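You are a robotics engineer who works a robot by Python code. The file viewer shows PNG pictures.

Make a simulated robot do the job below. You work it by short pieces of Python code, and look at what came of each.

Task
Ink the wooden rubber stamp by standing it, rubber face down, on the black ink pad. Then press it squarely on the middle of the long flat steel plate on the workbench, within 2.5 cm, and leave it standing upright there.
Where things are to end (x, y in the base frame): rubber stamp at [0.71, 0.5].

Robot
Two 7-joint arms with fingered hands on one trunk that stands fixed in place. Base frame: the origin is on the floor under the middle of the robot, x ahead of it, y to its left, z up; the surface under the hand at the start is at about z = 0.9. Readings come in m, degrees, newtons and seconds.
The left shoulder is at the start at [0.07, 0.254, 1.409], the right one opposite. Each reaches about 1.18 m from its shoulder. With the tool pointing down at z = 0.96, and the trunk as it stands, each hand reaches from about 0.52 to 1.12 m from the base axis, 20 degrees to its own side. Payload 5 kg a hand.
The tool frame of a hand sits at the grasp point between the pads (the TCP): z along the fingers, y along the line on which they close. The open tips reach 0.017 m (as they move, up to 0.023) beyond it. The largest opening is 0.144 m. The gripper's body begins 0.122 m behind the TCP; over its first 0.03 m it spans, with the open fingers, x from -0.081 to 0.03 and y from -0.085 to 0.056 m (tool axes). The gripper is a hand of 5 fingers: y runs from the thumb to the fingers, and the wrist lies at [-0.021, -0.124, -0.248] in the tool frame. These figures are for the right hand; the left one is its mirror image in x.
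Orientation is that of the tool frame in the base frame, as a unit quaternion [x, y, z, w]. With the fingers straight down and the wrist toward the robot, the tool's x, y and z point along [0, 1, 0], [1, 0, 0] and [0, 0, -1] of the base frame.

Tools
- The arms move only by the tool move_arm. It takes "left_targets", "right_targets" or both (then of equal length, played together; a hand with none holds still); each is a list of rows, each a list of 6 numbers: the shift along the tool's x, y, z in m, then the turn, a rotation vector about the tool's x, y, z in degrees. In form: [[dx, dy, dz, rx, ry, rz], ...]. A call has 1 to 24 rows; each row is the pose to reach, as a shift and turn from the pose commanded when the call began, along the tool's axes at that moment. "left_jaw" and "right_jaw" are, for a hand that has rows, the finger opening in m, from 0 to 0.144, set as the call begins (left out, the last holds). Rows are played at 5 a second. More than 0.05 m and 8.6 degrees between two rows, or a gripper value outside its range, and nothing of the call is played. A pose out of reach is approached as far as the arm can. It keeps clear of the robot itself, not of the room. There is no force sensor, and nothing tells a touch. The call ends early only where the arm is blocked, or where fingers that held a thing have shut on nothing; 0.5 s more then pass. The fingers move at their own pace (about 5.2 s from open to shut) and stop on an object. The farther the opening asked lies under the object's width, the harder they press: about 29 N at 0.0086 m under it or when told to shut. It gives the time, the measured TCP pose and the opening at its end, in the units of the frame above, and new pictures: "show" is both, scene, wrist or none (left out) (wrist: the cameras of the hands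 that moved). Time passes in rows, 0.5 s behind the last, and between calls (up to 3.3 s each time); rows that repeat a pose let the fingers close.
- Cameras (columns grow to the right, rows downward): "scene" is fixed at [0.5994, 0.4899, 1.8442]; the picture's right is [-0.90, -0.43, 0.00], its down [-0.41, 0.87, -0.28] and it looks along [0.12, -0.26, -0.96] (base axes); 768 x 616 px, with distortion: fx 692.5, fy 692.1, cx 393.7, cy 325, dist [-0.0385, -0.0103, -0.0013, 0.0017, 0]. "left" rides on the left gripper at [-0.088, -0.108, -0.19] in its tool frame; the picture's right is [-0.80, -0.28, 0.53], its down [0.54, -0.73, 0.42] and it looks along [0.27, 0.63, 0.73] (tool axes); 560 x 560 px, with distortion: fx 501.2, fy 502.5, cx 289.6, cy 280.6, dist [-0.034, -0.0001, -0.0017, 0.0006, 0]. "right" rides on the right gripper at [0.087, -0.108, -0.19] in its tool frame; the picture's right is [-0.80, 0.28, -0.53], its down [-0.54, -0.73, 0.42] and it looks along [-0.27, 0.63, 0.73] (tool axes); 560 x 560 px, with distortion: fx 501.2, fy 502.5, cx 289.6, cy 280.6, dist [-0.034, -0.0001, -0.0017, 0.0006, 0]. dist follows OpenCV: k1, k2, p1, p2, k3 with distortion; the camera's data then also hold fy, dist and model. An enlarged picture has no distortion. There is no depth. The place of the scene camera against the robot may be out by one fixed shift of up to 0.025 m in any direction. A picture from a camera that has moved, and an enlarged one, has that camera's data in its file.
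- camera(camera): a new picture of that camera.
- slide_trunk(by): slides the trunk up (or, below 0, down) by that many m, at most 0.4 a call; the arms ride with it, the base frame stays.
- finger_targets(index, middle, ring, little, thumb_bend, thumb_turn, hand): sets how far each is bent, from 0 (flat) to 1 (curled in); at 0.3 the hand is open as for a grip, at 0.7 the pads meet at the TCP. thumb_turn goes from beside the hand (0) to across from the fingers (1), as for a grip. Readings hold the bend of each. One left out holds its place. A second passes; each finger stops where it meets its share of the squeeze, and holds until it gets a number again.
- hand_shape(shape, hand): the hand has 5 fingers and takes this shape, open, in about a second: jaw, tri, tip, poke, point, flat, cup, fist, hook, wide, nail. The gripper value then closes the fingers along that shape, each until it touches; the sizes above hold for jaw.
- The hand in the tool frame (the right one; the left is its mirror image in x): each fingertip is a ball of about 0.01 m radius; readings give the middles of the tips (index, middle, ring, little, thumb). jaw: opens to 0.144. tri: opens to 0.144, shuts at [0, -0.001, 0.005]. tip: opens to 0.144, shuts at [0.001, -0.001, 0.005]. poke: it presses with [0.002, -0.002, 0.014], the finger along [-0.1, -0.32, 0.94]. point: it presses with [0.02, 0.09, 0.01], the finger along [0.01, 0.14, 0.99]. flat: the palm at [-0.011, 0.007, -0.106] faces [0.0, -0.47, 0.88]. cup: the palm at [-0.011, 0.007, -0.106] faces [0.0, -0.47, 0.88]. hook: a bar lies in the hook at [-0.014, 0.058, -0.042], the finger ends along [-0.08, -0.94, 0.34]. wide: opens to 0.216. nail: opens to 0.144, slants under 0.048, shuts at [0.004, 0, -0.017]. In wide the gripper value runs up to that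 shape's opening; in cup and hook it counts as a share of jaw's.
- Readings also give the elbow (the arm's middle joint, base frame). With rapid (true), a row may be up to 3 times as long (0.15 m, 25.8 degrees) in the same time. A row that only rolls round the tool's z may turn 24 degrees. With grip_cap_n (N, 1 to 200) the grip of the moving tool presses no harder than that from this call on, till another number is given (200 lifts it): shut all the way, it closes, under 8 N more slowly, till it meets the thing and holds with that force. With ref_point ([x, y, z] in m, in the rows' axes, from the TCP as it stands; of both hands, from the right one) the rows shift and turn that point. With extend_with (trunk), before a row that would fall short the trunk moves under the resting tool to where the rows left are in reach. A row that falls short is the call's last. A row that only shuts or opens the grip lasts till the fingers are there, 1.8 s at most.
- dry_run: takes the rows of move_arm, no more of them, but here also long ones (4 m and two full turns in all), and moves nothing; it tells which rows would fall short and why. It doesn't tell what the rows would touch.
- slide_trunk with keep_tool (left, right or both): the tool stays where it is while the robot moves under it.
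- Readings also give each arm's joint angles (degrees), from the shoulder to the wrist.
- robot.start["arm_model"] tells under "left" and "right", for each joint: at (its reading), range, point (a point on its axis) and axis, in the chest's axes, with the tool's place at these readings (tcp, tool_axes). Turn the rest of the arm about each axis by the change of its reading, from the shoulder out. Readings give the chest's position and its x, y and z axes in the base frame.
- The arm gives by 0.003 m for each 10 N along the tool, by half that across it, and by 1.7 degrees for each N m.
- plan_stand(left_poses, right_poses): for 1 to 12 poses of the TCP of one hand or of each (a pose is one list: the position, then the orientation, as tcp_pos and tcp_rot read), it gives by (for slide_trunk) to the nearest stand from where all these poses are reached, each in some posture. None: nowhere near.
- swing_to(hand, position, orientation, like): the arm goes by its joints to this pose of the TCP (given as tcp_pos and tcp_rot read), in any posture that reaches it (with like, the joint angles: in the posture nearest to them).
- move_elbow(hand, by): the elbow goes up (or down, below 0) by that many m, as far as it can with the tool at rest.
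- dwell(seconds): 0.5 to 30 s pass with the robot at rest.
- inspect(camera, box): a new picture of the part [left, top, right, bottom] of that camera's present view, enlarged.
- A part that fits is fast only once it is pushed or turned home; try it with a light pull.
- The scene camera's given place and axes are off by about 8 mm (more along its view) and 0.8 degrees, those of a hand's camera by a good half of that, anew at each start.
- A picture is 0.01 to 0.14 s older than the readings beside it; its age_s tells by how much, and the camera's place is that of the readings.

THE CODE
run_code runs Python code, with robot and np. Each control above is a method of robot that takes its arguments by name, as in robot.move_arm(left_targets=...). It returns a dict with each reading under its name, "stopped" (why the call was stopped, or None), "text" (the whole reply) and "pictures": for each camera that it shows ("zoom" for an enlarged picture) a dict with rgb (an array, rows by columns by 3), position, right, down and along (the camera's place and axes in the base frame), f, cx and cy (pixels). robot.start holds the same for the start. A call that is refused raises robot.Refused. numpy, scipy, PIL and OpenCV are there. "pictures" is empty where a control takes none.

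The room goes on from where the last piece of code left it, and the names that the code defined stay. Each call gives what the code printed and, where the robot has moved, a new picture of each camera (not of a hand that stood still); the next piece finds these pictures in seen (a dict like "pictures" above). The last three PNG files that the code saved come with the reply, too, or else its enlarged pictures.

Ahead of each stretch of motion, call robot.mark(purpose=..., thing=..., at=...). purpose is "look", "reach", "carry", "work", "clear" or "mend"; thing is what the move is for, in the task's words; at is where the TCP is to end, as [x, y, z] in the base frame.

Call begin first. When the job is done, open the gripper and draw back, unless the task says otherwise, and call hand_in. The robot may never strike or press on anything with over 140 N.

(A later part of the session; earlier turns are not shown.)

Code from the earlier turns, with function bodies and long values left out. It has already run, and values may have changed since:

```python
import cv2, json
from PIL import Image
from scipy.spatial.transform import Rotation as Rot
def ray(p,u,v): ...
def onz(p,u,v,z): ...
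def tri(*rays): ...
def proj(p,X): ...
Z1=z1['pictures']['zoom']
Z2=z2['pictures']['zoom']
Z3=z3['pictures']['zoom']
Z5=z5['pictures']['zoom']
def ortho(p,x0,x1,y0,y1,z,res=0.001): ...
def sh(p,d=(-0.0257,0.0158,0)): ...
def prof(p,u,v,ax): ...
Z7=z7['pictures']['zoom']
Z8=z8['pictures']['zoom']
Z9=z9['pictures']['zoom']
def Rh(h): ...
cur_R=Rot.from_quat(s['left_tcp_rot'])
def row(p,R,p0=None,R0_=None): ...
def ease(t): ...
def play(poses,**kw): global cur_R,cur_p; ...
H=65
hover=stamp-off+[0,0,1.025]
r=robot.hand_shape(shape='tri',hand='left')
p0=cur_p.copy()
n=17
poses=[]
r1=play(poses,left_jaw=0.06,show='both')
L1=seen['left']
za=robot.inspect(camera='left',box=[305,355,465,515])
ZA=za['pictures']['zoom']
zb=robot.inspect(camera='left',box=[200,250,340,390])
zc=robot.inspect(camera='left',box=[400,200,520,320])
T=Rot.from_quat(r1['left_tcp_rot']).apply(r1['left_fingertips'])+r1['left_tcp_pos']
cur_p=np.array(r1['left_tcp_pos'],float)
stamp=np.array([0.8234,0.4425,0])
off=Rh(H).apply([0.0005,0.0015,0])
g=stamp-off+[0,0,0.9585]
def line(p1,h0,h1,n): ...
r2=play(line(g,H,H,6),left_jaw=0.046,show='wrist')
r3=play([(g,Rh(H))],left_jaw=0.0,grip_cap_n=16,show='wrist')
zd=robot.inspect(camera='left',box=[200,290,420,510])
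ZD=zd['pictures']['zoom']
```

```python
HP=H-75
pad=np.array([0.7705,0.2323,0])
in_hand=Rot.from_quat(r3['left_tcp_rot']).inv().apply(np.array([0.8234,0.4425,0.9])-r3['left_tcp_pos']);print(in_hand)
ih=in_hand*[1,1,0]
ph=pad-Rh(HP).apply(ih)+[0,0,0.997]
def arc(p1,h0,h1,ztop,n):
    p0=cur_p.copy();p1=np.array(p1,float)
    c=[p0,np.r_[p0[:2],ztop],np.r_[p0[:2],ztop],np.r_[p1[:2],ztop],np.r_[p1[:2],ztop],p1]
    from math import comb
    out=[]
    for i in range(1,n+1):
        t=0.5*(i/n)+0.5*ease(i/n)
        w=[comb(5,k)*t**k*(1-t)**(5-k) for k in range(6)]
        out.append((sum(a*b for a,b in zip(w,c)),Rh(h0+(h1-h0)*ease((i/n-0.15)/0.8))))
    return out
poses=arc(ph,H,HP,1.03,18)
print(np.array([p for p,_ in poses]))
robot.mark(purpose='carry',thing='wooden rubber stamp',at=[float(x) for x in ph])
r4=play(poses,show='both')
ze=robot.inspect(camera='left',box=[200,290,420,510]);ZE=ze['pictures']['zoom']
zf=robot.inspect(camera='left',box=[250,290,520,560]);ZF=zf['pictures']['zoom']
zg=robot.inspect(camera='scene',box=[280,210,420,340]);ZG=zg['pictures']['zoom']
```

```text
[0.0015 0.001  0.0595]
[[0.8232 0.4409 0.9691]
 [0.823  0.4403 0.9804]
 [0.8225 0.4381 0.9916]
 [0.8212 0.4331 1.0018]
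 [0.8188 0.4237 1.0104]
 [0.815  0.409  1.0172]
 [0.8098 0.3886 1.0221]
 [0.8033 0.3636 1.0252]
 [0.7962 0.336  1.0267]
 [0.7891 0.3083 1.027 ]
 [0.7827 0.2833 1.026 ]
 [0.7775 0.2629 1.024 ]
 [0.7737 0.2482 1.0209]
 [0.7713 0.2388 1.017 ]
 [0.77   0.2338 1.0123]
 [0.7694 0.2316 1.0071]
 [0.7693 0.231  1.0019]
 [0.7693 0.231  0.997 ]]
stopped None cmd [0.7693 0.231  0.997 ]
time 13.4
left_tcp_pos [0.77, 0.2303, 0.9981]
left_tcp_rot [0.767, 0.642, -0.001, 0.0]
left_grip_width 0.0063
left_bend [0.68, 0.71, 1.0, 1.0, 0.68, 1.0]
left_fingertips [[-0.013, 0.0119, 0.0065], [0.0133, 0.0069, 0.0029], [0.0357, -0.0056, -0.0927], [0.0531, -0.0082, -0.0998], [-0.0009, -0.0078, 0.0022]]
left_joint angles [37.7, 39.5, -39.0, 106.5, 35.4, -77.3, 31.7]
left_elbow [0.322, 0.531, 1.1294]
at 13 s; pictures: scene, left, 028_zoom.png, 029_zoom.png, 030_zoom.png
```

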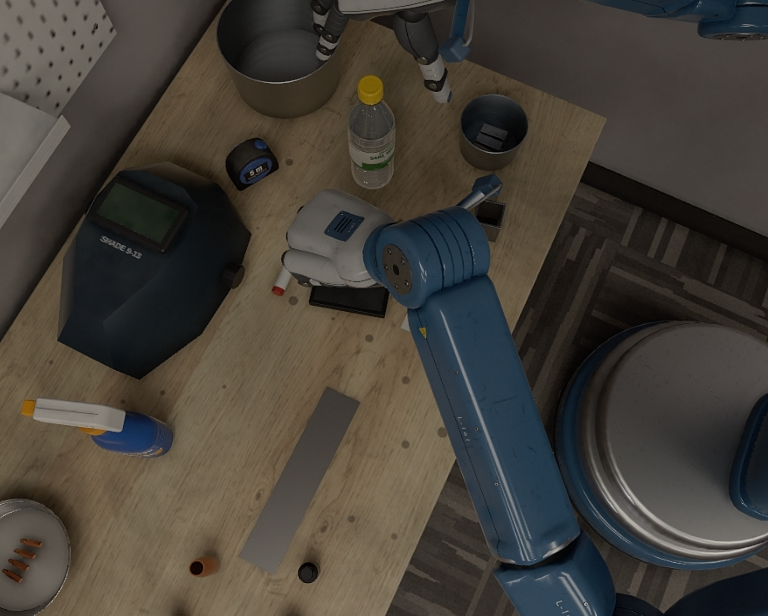

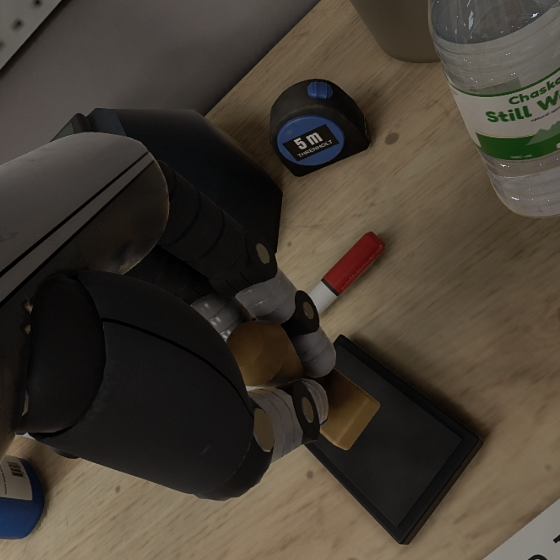

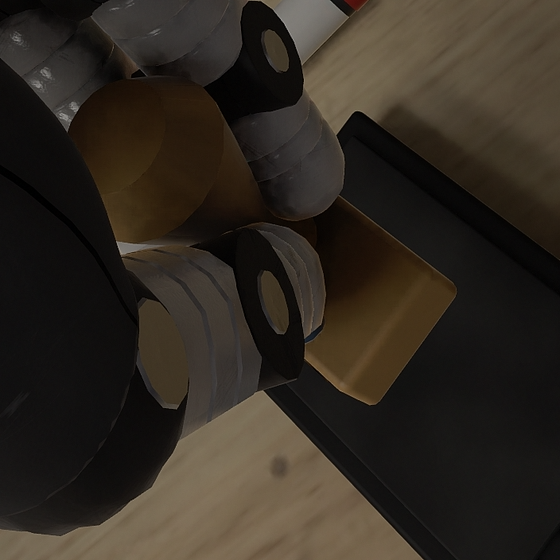

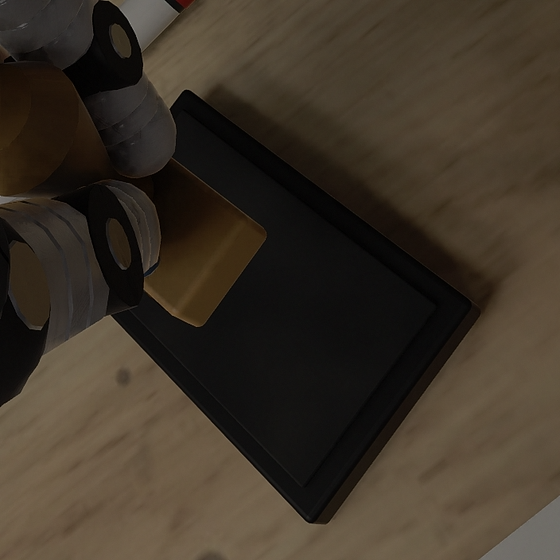

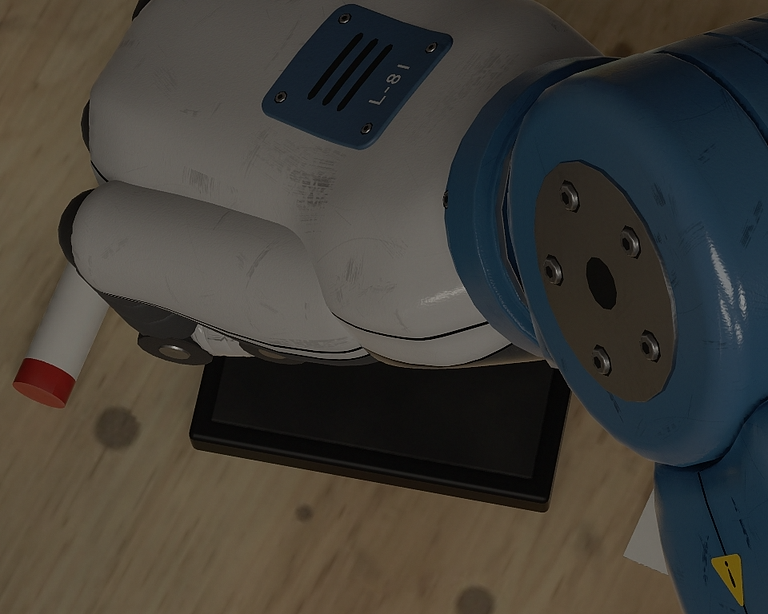

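```python
def bright(rgb,g=0.55,sc=2):
    im=(255*(rgb/255.)**g).astype(np.uint8)
    return cv2.resize(im,None,fx=sc,fy=sc,interpolation=cv2.INTER_CUBIC)
zh=robot.inspect(camera='left',box=[210,300,310,400]);ZH=zh['pictures']['zoom']
zi=robot.inspect(camera='left',box=[295,360,395,460]);ZI=zi['pictures']['zoom']
Image.fromarray(bright(ZH['rgb'])).save('k.png');Image.fromarray(bright(ZI['rgb'])).save('b.png')
rr=robot.camera(camera='right');Image.fromarray(rr['pictures']['right']['rgb']).save('r.png')
print(zh.keys(),rr['text'])
```

```text
dict_keys(['stopped', 'text', '5.58 times; it has an f, cx and cy of its own', 'pictures']) taken
at 13 s; pictures: k.png, b.png, r.png
```

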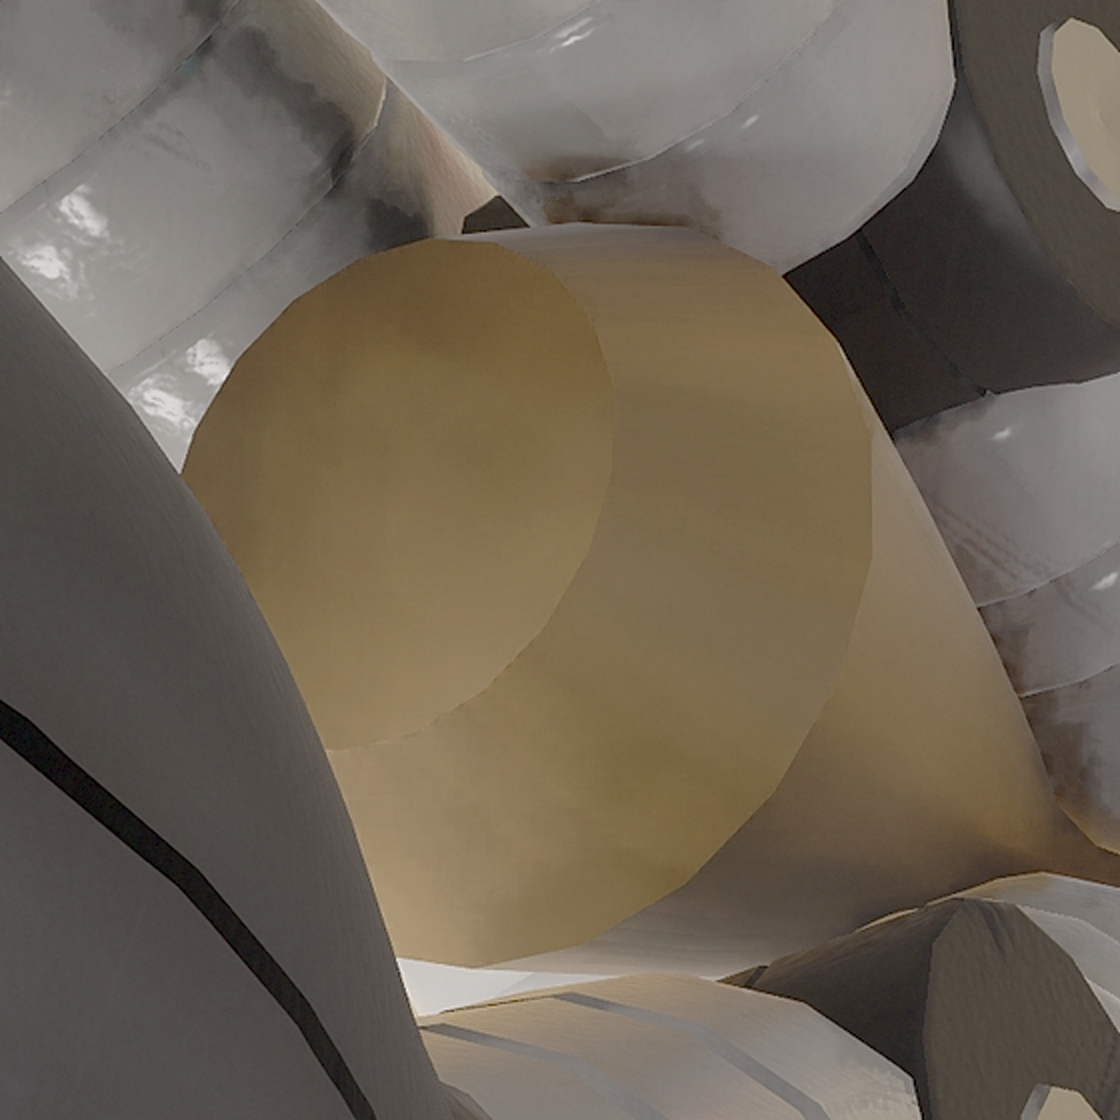

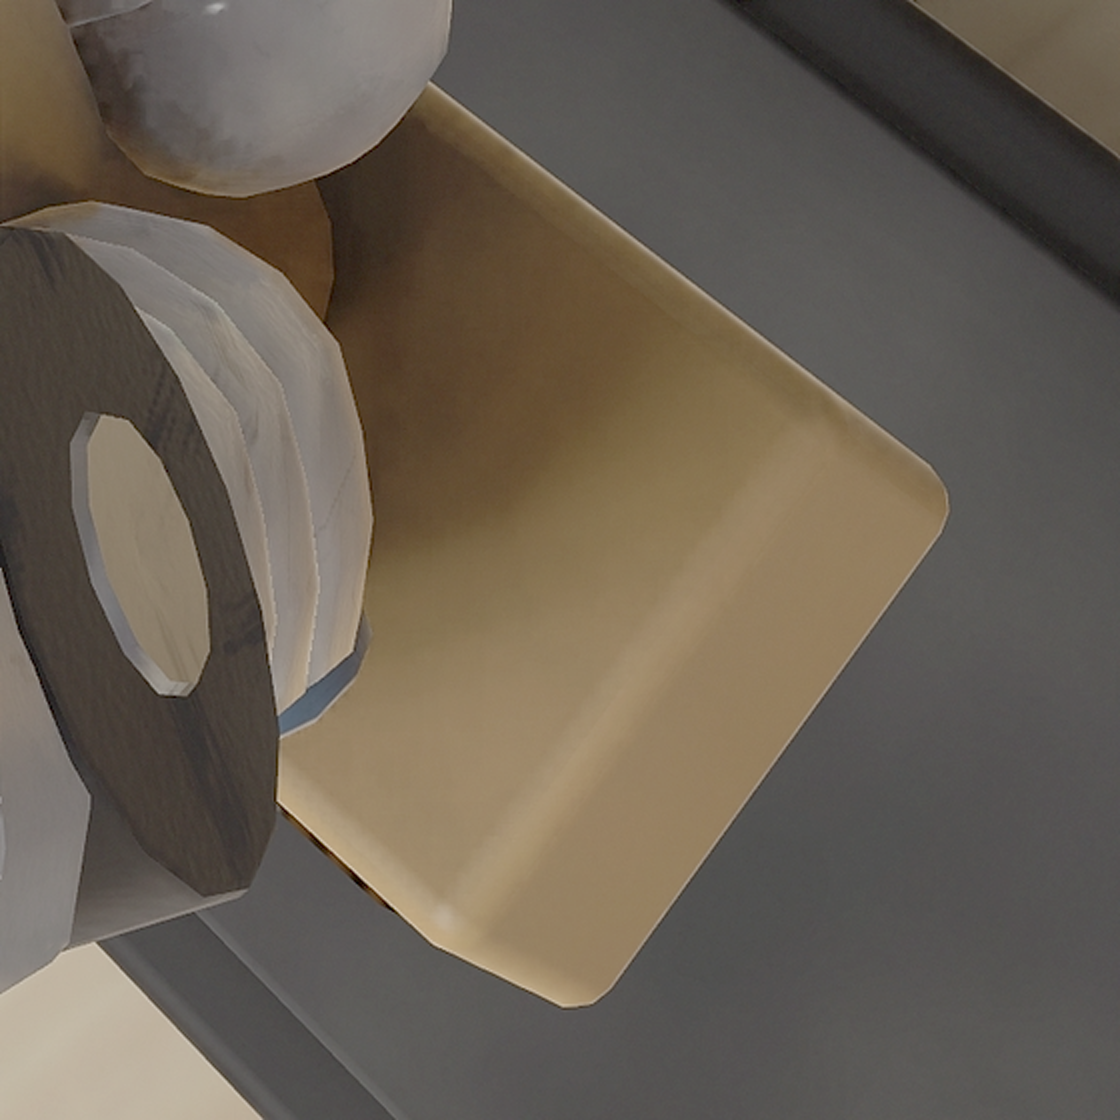

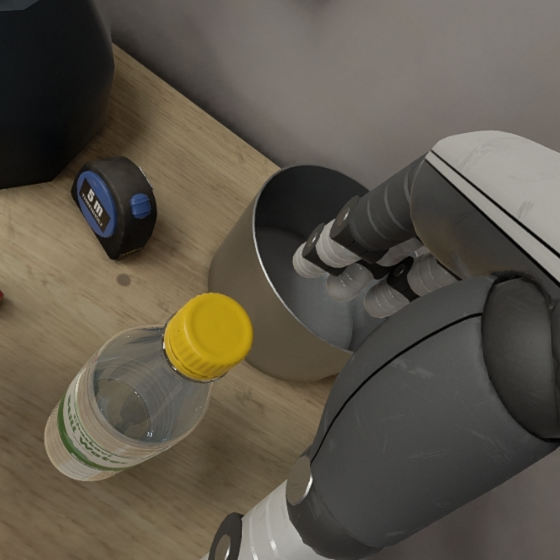

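```python
Image.fromarray(bright(ZA['rgb'])).save('a2.png');Image.fromarray(bright(Z2['rgb'])).save('b2.png');Image.fromarray(bright(ZD['rgb'])).save('c2.png')
```

```text
at 13 s; pictures: a2.png, b2.png, c2.png
```

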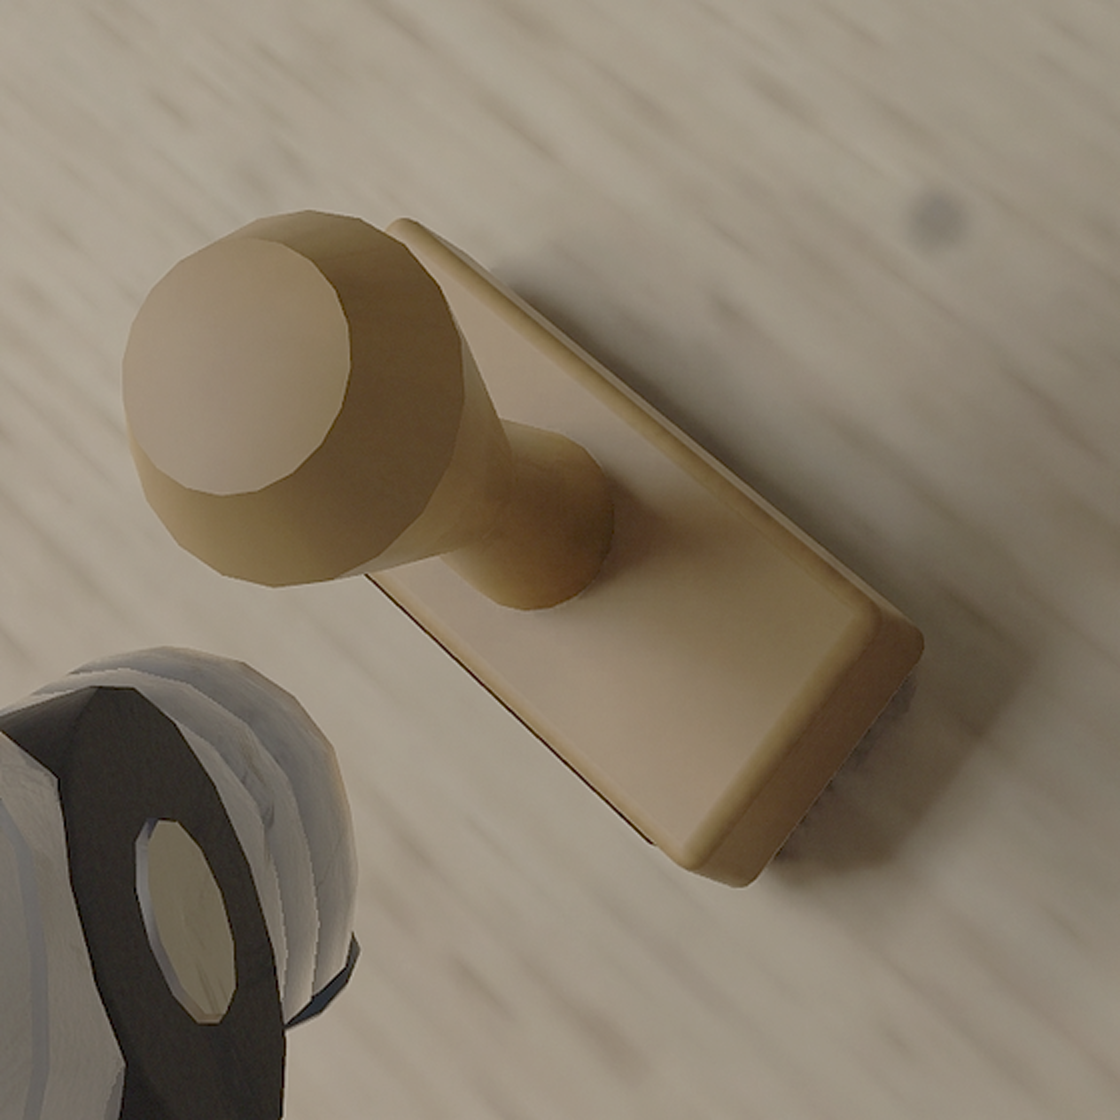

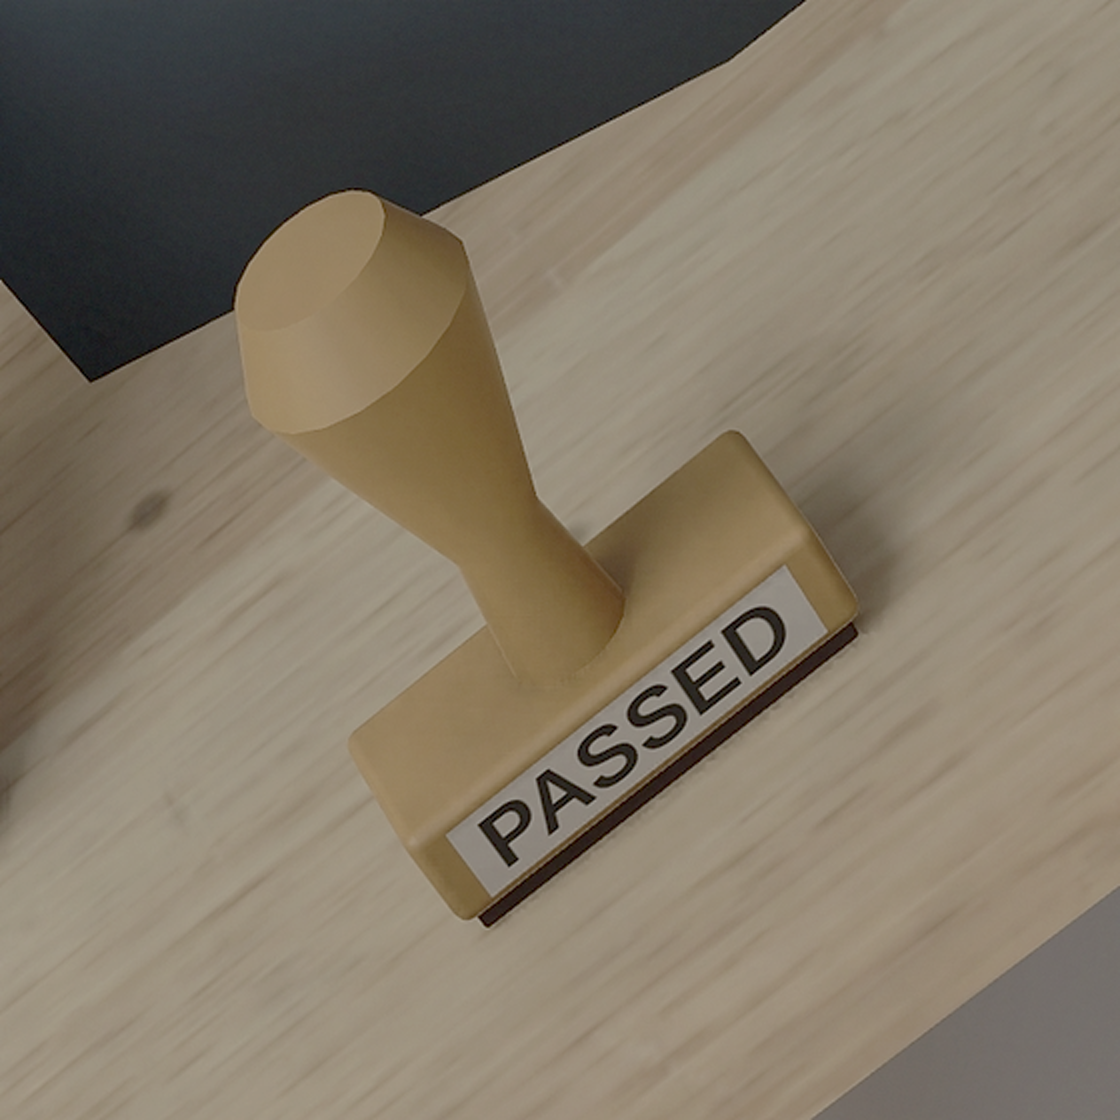

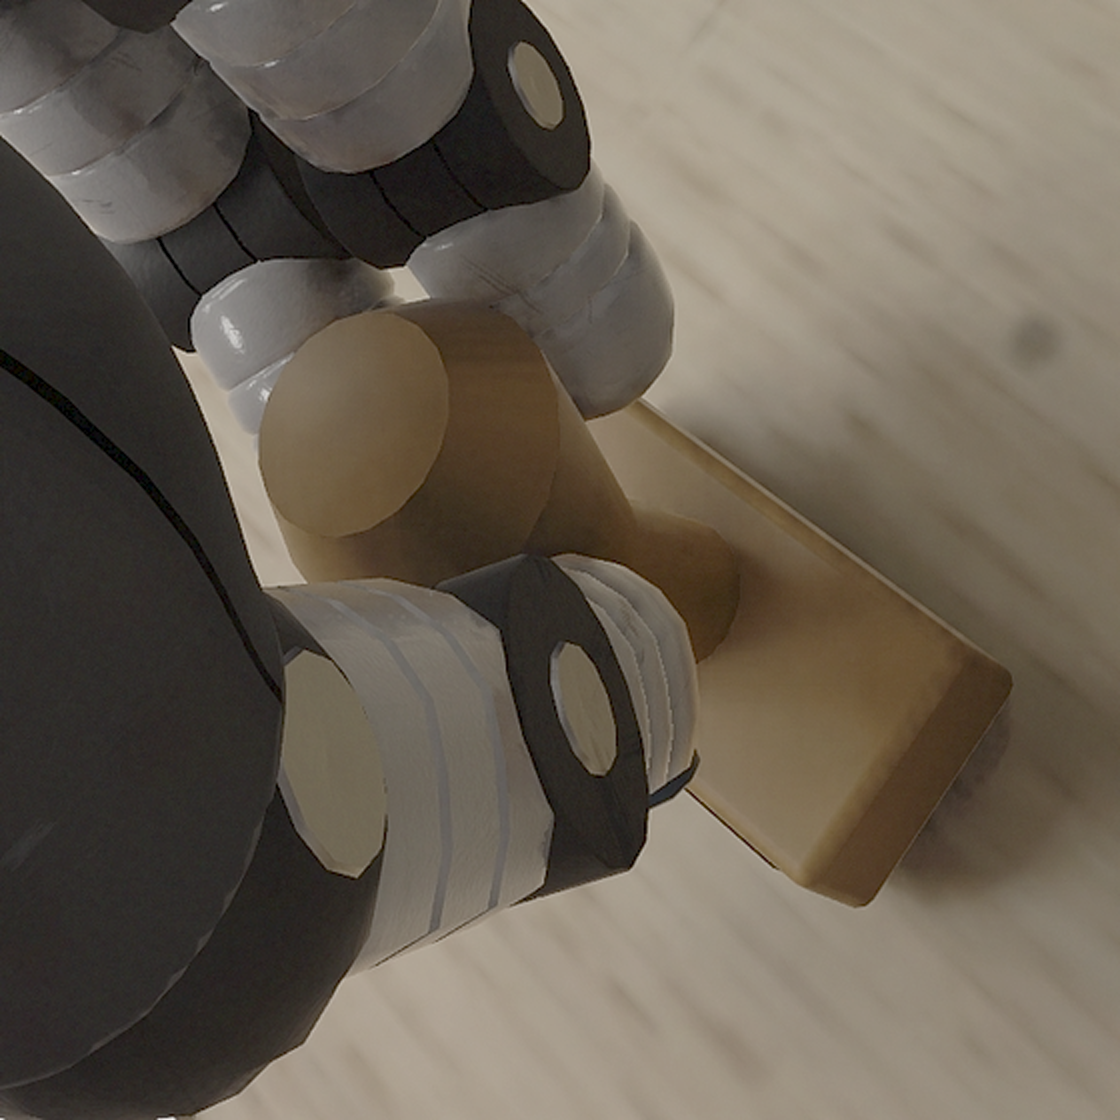

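```python
from scipy.optimize import least_squares
from scipy.spatial import ConvexHull
def pj(p,X):
    Q=X-np.array(p['position']);z=Q@p['along']
    return np.stack([Q@p['right']/z*p['f']+p['cx'],Q@p['down']/z*p['f']+p['cy']],1)
def sdist(poly,pts):
    A=poly;B=np.roll(poly,-1,0);out=[]
    area=np.sum(A[:,0]*B[:,1]-A[:,1]*B[:,0])
    for q in pts:
        d=B-A;t=np.clip(((q-A)*d).sum(1)/((d*d).sum(1)+1e-12),0,1);e=q-(A+t[:,None]*d);n=np.linalg.norm(e,axis=1);i=n.argmin()
        out.append(n[i]*np.sign((d[i,0]*e[i,1]-d[i,1]*e[i,0])*area))
    return np.array(out)
ang=np.linspace(0,2*np.pi,72,endpoint=False)
k_=np.arange(200)+.5;ph_=np.arccos(1-2*k_/200);th_=np.pi*(1+5**.5)*k_
SPH=np.stack([np.cos(th_)*np.sin(ph_),np.sin(th_)*np.sin(ph_),np.cos(ph_)],1)
def curves(p,pos,R,D):
    rt,zt,rr_,zr,rb,a,b,z0,z1=D;o={}
    for nm,(r_,z_) in dict(top=(rt,zt),rim=(rr_,zr),base=(rb,z1)).items():
        o[nm]=pj(p,R.apply(np.stack([r_*np.cos(ang),r_*np.sin(ang),0*ang+z_],1))+pos)
    e=0.002
    C=np.array([[sx*(b-e),sy*(a-e),z] for sx in(-1,1) for sy in(-1,1) for z in(z0+e,z1-e)])
    uv=pj(p,R.apply((C[:,None]+e*SPH[None]).reshape(-1,3))+pos);o['blk']=uv[ConvexHull(uv).vertices]
    return o
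def res(obs,pos,R,D):
    out=[]
    for p,d in obs:
        c=curves(p,pos,R,D)
        for nm,pts in d.items(): out.append(sdist(c[nm],(np.array(pts,float)-.5)/2))
    return np.concatenate(out)
oA=[(ZA,dict(top=[(123,400),(138,447),(173,481),(217,494),(262,488),(300,465),(332,425),(350,372),(347,320),(322,270),(283,244),(235,237),(162,275),(127,345)],
 rim=[(306,210),(358,217),(403,243),(440,290),(462,345),(463,410),(424,512),(383,552),(335,579),(275,587),(222,574),(175,541),(144,495)],
 base=[(568,434),(598,463),(613,505),(608,552),(575,597),(528,610),(490,599)],
 blk=[(402,217),(470,257),(600,364),(750,490),(880,598),(924,645),(880,715),(800,825),(745,887),(715,880),(690,870),(668,856)]))]
o2=[(Z2,dict(top=[(234,305),(242,275),(280,225),(320,198),(360,189),(383,205),(380,240),(350,285),(300,322),(262,331)],
 rim=[(252,415),(277,432),(320,429),(365,408),(410,370),(447,325),(467,280),(463,243)],
 base=[(625,600),(618,632),(590,667),(555,686),(517,680)],
 blk=[(349,742),(420,683),(650,490),(730,430),(780,485),(825,550),(858,606),(466,919),(435,885),(385,815),(660,770)]))]
oD=[(ZD,dict(top=[(259,450),(268,395),(300,348),(350,316),(390,312),(430,336),(449,390),(440,445),(400,505),(345,536),(300,526),(272,497)],
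 rim=[(480,302),(515,318),(543,350),(558,410),(550,485),(290,555)],base=[(700,522),(725,545),(739,585),(728,632)],
 blk=[(650,406),(800,518),(950,630),(1012,682),(970,755),(900,858),(860,906),(830,898),(795,881)]))]
D0=np.array([.0102,.076,.0152,.0655,.0085,.03,.0145,.003,.018])
def f(x):
    D=x[:9];R=Rot.from_euler('z',x[11]);pos=np.r_[x[9:11],0.9]
    return np.r_[res(oA,pos,R,D),res(o2,pos+x[12:15],R,D),x[12:15]/0.003]
sol=least_squares(f,np.r_[D0,.824,.442,0,0,0,0],x_scale=0.001,diff_step=None);D=sol.x[:9]
print(sol.x,np.sqrt(np.mean(sol.fun**2)))
def fit(obs,pos0,yaw0):
    g_=lambda x:res(obs,x[:3],Rot.from_rotvec(x[3:])*Rot.from_euler('z',yaw0,degrees=True),D)
    so=least_squares(g_,np.r_[pos0,0,0,0],x_scale=[.001]*3+[.02]*3)
    R=Rot.from_rotvec(so.x[3:])*Rot.from_euler('z',yaw0,degrees=True)
    rms=np.sqrt(np.mean(so.fun**2));sd=np.sqrt(np.diag(np.linalg.inv(so.jac.T@so.jac)))*rms
    up=R.apply([0,0,1]);ly=R.apply([0,1,0])
    print('face',so.x[:3],'up',up,'tilt',round(np.degrees(np.arccos(up[2])),2),'long axis',round(np.degrees(np.arctan2(ly[1],ly[0])),2),'rms',round(rms,2),'sd',sd)
    return so.x[:3],R
fit(oA,[.824,.442,.9],0);fit(oD,[.824,.442,.9],0)
oN=[(ZH,dict(top=[(182,468),(200,420),(240,358),(295,300),(360,260),(425,240),(490,241),(545,267),(588,320),(612,390),(610,470),(585,555),(542,630),(485,690),(415,733),(345,750)],
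 rim=[(635,224),(712,236),(783,275),(838,343),(869,435),(871,555),(838,680),(775,790),(685,884),(580,944),(478,967),(400,958)])),
 (ZI,dict(base=[(316,182),(329,222),(332,272),(326,320)],blk=[(440,90),(600,212),(800,364),(925,462),(948,505),(900,598),(750,805),(620,978),(570,1007),(500,977),(440,946),(405,918)]))]
sp,sR=fit(oN,[.77,.232,.955],-75)
for z in (0.9125,0.9145): print([onz(ZF,u,v,z) for u,v in [(183,110),(437,304),(305,485)]])
print(tri(ray(ZF,305,485),ray(Z9,331,29)),tri(ray(ZF,305,485),ray(sh(Z3),531,453)),tri(ray(ZF,437,304),ray(sh(Z3),572,242)))
print('bench spot',tri(ray(ZF,124,376),ray(sh(Z3),261,495)),tri(ray(ZF,124,376),ray(Z5,244,51)))
```

```text
[ 0.0101  0.0742  0.0151  0.0641  0.0081  0.0302  0.014   0.0006  0.0156
  0.8245  0.4415 -0.004   0.0003  0.0008  0.0007] 0.5389328074855625
face [0.8245 0.4415 0.9001] up [-0.0005 -0.0012  1.    ] tilt 0.07 long axis 89.68 rms 0.49 sd [0.     0.0001 0.0002 0.0009 0.0006 0.0016]
face [0.8229 0.4406 0.9018] up [0.0138 0.018  0.9997] tilt 1.3 long axis 93.48 rms 0.57 sd [0.0001 0.0001 0.0003 0.0019 0.001  0.0026]
face [0.777  0.2285 0.9628] up [ 0.0016 -0.045   0.999 ] tilt 2.58 long axis 16.59 rms 1.07 sd [0.0001 0.0001 0.0002 0.0009 0.0012 0.0025]
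[array([0.8271, 0.2167, 0.9125]), array([0.7322, 0.191 , 0.9125]), array([0.7174, 0.2465, 0.9125])]
[array([0.8258, 0.2163, 0.9145]), array([0.7316, 0.1908, 0.9145]), array([0.7169, 0.2459, 0.9145])]
(array([0.7173, 0.2464, 0.9134]), [0.0002, 0.0002]) (array([0.7166, 0.2468, 0.9119]), [0.0009, 0.0009]) (array([0.7314, 0.1912, 0.9128]), [0.0007, 0.0007])
bench spot (array([0.7759, 0.2829, 0.8987]), [0.0006, 0.0006]) (array([0.7764, 0.2826, 0.8991]), [0.0001, 0.0001])
at 13 s; pictures: none, as the robot has not moved
```

```python
def rel(sp,sR): return cur_R.inv().apply(sp-cur_p),cur_R.inv()*sR
rp,rR=rel(sp,sR);print(rp)
def hand_for(face,yaw):
    R=Rot.from_euler('z',yaw,degrees=True)*rR.inv()
    return np.array(face)-R.apply(rp),R
def slerp(Ra,Rb,t): return Ra*Rot.from_rotvec((Ra.inv()*Rb).as_rotvec()*t)
pp,pR=hand_for([0.7715,0.2313,0.914-0.002],-75);print(pp,pR.as_quat())
p0,Ra=cur_p.copy(),cur_R;n=9;poses=[]
for i in range(1,n+1):
    t=i/n;e=ease(t/0.6);ez=ease(t**0.8)
    poses.append((np.r_[p0[:2]+(pp-p0)[:2]*e,p0[2]+(pp[2]-p0[2])*ez],slerp(Ra,pR,e)))
robot.mark(purpose='work',thing='wooden rubber stamp on the black ink pad',at=[float(x) for x in pp])
r5=play(poses,show='wrist')
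def look():
    a=robot.inspect(camera='left',box=[210,300,310,400])['pictures']['zoom']
    b=robot.inspect(camera='left',box=[295,360,395,460])['pictures']['zoom']
    c=robot.inspect(camera='left',box=[200,270,440,510])['pictures']['zoom']
    for nm,z in (('k',a),('b',b),('w',c)): Image.fromarray(bright(z['rgb'])).save(nm+'.png')
    return a,b,c
K5,B5,W5=look()
```

```text
[-0.0011  0.0081  0.0342]
[0.7638 0.2355 0.9461] [ 0.7748  0.6318 -0.0141  0.0176]
stopped None cmd [0.7638 0.2355 0.9461]
time 15.6
left_tcp_pos [0.7639, 0.2343, 0.9528]
left_tcp_rot [0.775, 0.632, -0.012, 0.019]
left_grip_width 0.0
left_bend [0.68, 0.71, 1.0, 1.0, 0.71, 1.0]
left_fingertips [[-0.0138, 0.011, 0.0058], [0.0127, 0.0062, 0.0039], [0.0357, -0.0056, -0.0927], [0.0531, -0.0082, -0.0998], [-0.0011, -0.0066, 0.0026]]
left_joint angles [33.2, 40.3, -38.3, 104.5, 35.8, -69.9, 29.8]
left_elbow [0.295, 0.5424, 1.116]
at 16 s; pictures: scene, left, k.png, b.png, w.png
```

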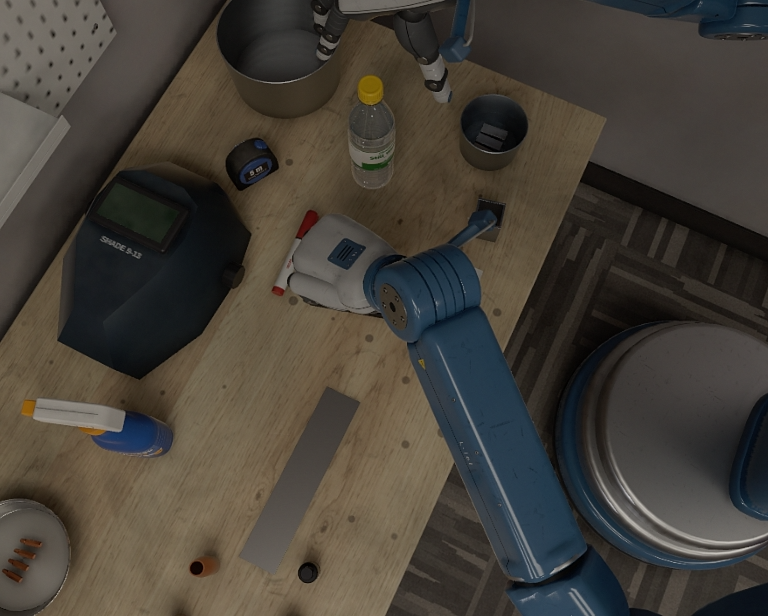

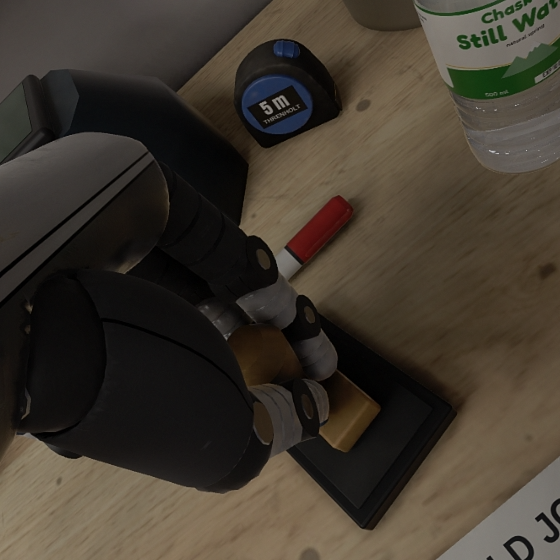

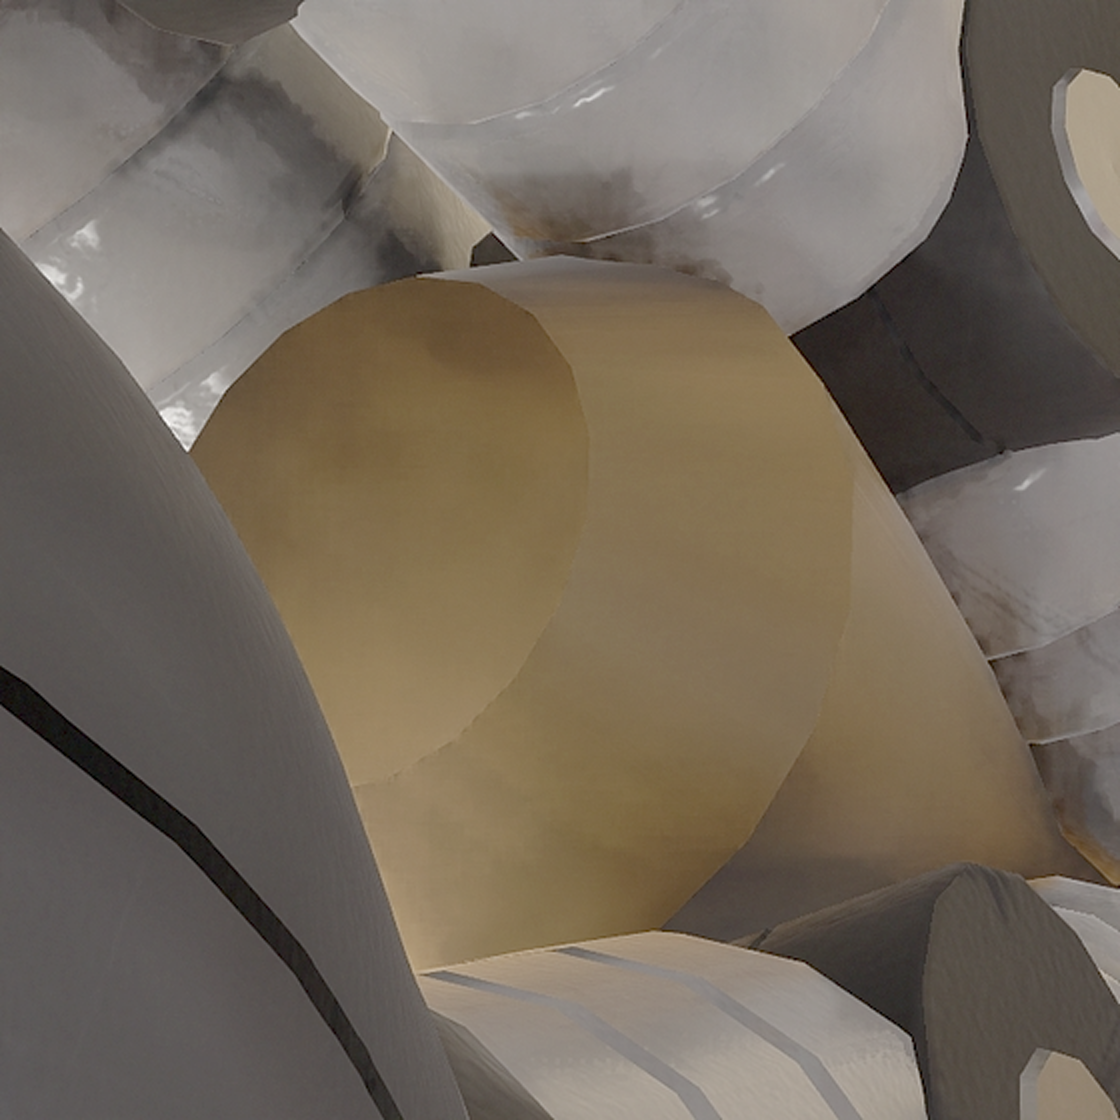

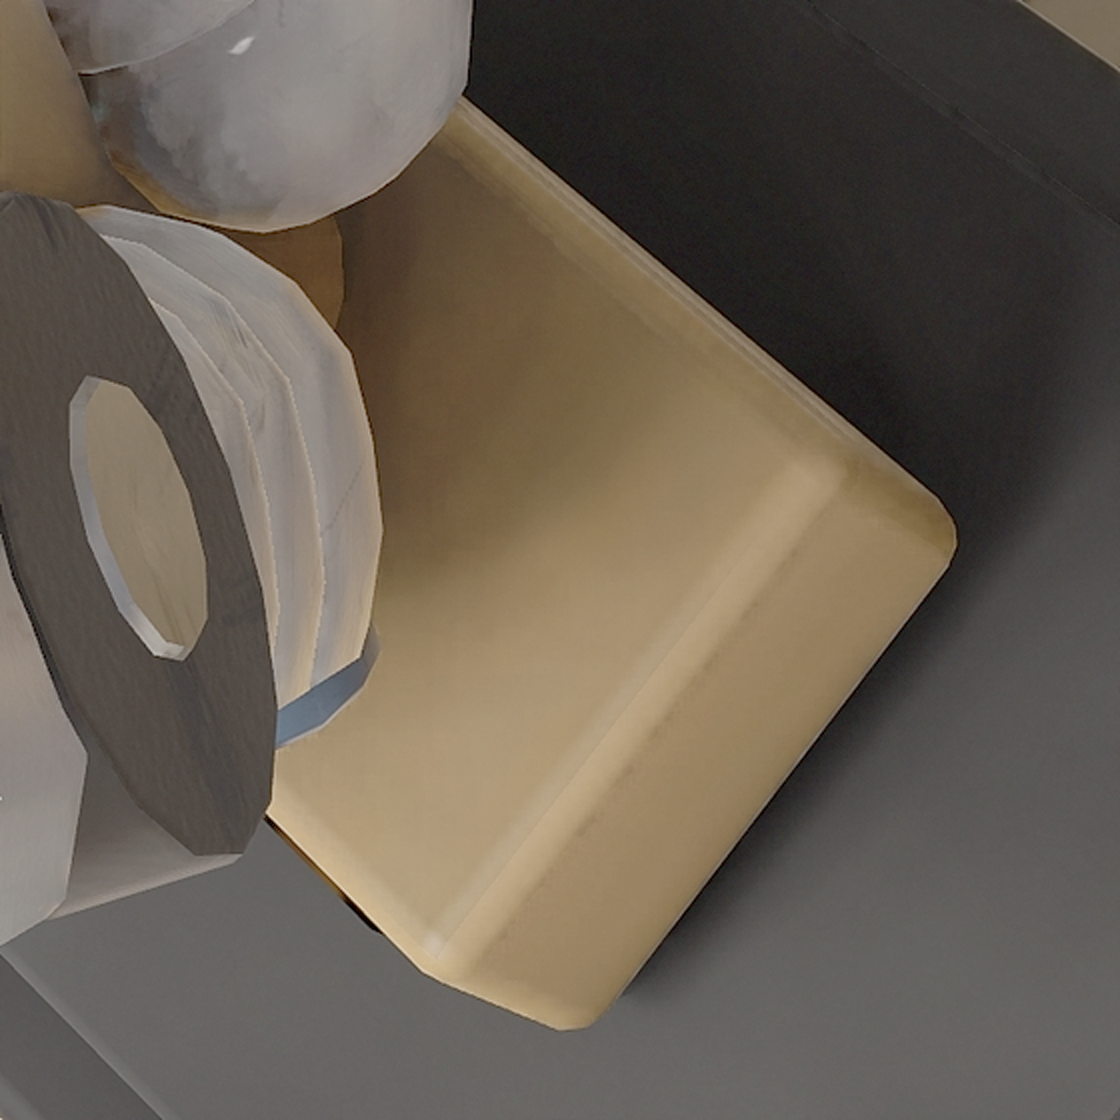

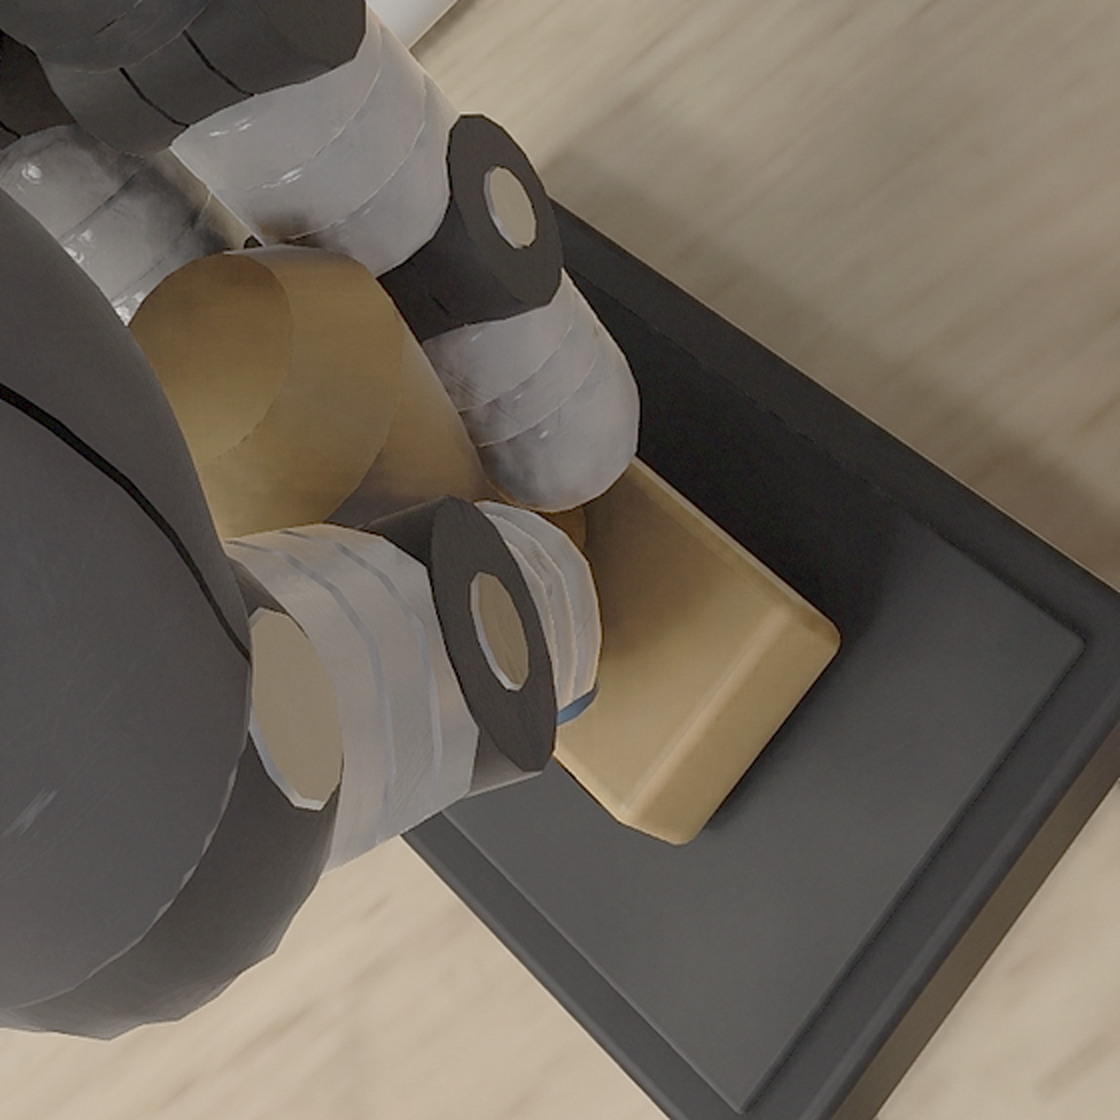

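```python
print(r5['pictures']['left']['position'],K5['position'],seen['left']['position'])
o5=[(K5,dict(top=[(192,447),(225,393),(283,333),(345,296),(415,278),(478,283),(533,315),(570,365),(588,440),(585,520),(558,605),(515,675),(460,738),(390,777),(358,786)],
 rim=[(640,261),(722,282),(760,303),(790,337),(853,480),(848,590),(815,720),(752,838),(670,925)])),
 (B5,dict(base=[(337,218),(344,262),(342,305)],blk=[(470,102),(600,212),(800,378),(940,498),(957,545),(900,630),(750,828),(610,1010),(565,1030),(490,1003),(425,973),(395,945)]))]
sp5,sR5=fit(o5,[.77,.232,.915],-75)
print(tri(ray(W5,1085/2,643/2),ray(sh(Z3),572,242)),tri(ray(W5,742/2,1110/2),ray(sh(Z3),531,453)))
print(tri(ray(W5,1085/2,643/2),ray(ZF,437,304)),tri(ray(W5,742/2,1110/2),ray(ZF,305,485)))
Rm=Rot.from_quat(r5['left_tcp_rot']);T=Rm.apply(r5['left_fingertips'])+r5['left_tcp_pos']
print(sR5.inv().apply(T-sp5))
print(r5['text'])
```

```text
[0.6411 0.1788 1.1449] [0.6411 0.1788 1.1449] [0.6411 0.1788 1.1449]
face [0.7723 0.2304 0.9165] up [-0.0078  0.0306  0.9995] tilt 1.81 long axis 12.91 rms 1.3 sd [0.0001 0.0001 0.0003 0.0011 0.0018 0.0032]
(array([0.7308, 0.192 , 0.9156]), [0.0006, 0.0006]) (array([0.7165, 0.2472, 0.9141]), [0.0011, 0.0011])
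(array([0.7326, 0.1915, 0.912 ]), [0.0005, 0.0005]) (array([0.7158, 0.245 , 0.9192]), [0.0005, 0.0005])
[[ 0.0127 -0.003   0.0308]
 [-0.0134  0.0036  0.0324]
 [-0.0405  0.0029  0.1286]
 [-0.0575  0.0078  0.1355]
 [-0.0062 -0.0138  0.0339]]
time: 15.6
left_tcp_pos: [0.7639, 0.2343, 0.9528]
left_tcp_rot: [0.775, 0.632, -0.012, 0.019]
left_grip_width: 0.0
left_shape: tri
left_bend: [0.68, 0.71, 1.0, 1.0, 0.71, 1.0]
left_fingertips: [[-0.0138, 0.011, 0.0058], [0.0127, 0.0062, 0.0039], [0.0357, -0.0056, -0.0927], [0.0531, -0.0082, -0.0998], [-0.0011, -0.0066, 0.0026]]
left_joint angles: [33.2, 40.3, -38.3, 104.5, 35.8, -69.9, 29.8]
left_elbow: [0.295, 0.5424, 1.116]
right_tcp_pos: [0.833, 0.0036, 1.0899]
right_tcp_rot: [0.708, 0.707, -0.001, 0.0]
right_grip_width: 0.1439
right_shape: jaw
right_bend: [0.3, 0.3, 0.3, 0.3, 0.3, 0.97]
right_fingertips: [[0.0093, 0.0813, 0.0046], [-0.016, 0.0823, 0.0055], [-0.0389, 0.0835, 0.0001], [-0.0609, 0.0806, -0.0259], [0.0001, -0.0829, 0.0029]]
right_joint angles: [49.4, 7.2, -39.7, 91.8, 13.4, -96.6, 39.9]
right_elbow: [0.4399, -0.2882, 1.1273]
left joints allow a turn about the tool's z of: [190.0, -70.0]
trunk travel left (down, up): [-0.506, 0.434]
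chest position: [0.0068, 0.0014, 1.4084]
chest axes: [[1.0, -0.0001, -0.0052], [0.0001, 1.0, -0.0011], [0.0052, 0.0011, 1.0]]
at 16 s; pictures: none, as the robot has not moved
```

```python
pu=cur_p+[0,0,0.0055]
robot.mark(purpose='work',thing='wooden rubber stamp standing on the black ink pad',at=[float(x) for x in pu])
r6=play([(pu,cur_R)])
r7=play([(pu,cur_R)],left_jaw=0.022,show='wrist')
K7,B7,W7=look()
```

```text
stopped None cmd [0.7638 0.2355 0.9516]
time 16.3
left_tcp_pos [0.7638, 0.2352, 0.953]
left_tcp_rot [0.775, 0.632, -0.014, 0.017]
left_grip_width 0.0
left_bend [0.68, 0.71, 1.0, 1.0, 0.71, 1.0]
left_fingertips [[-0.0139, 0.0104, 0.0062], [0.0137, 0.0066, 0.005], [0.0357, -0.0056, -0.0927], [0.0531, -0.0082, -0.0998], [-0.0011, -0.0066, 0.0026]]
left_joint angles [33.3, 40.4, -38.3, 104.7, 36.0, -70.3, 29.9]
left_elbow [0.2986, 0.541, 1.1123]
stopped None cmd [0.7638 0.2355 0.9516]
time 18.0
left_tcp_pos [0.7637, 0.2352, 0.9526]
left_tcp_rot [0.775, 0.632, -0.013, 0.017]
left_grip_width 0.0215
left_bend [0.63, 0.64, 0.96, 0.97, 0.64, 1.0]
left_fingertips [[-0.0116, 0.0221, 0.0056], [0.0121, 0.0217, 0.0066], [0.035, -0.0086, -0.0809], [0.0516, -0.0112, -0.0896], [0.0004, -0.022, 0.0043]]
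left_joint angles [33.3, 40.4, -38.3, 104.7, 36.0, -70.2, 29.9]
left_elbow [0.2983, 0.5403, 1.117]
at 18 s; pictures: scene, left, k.png, b.png, w.png
```

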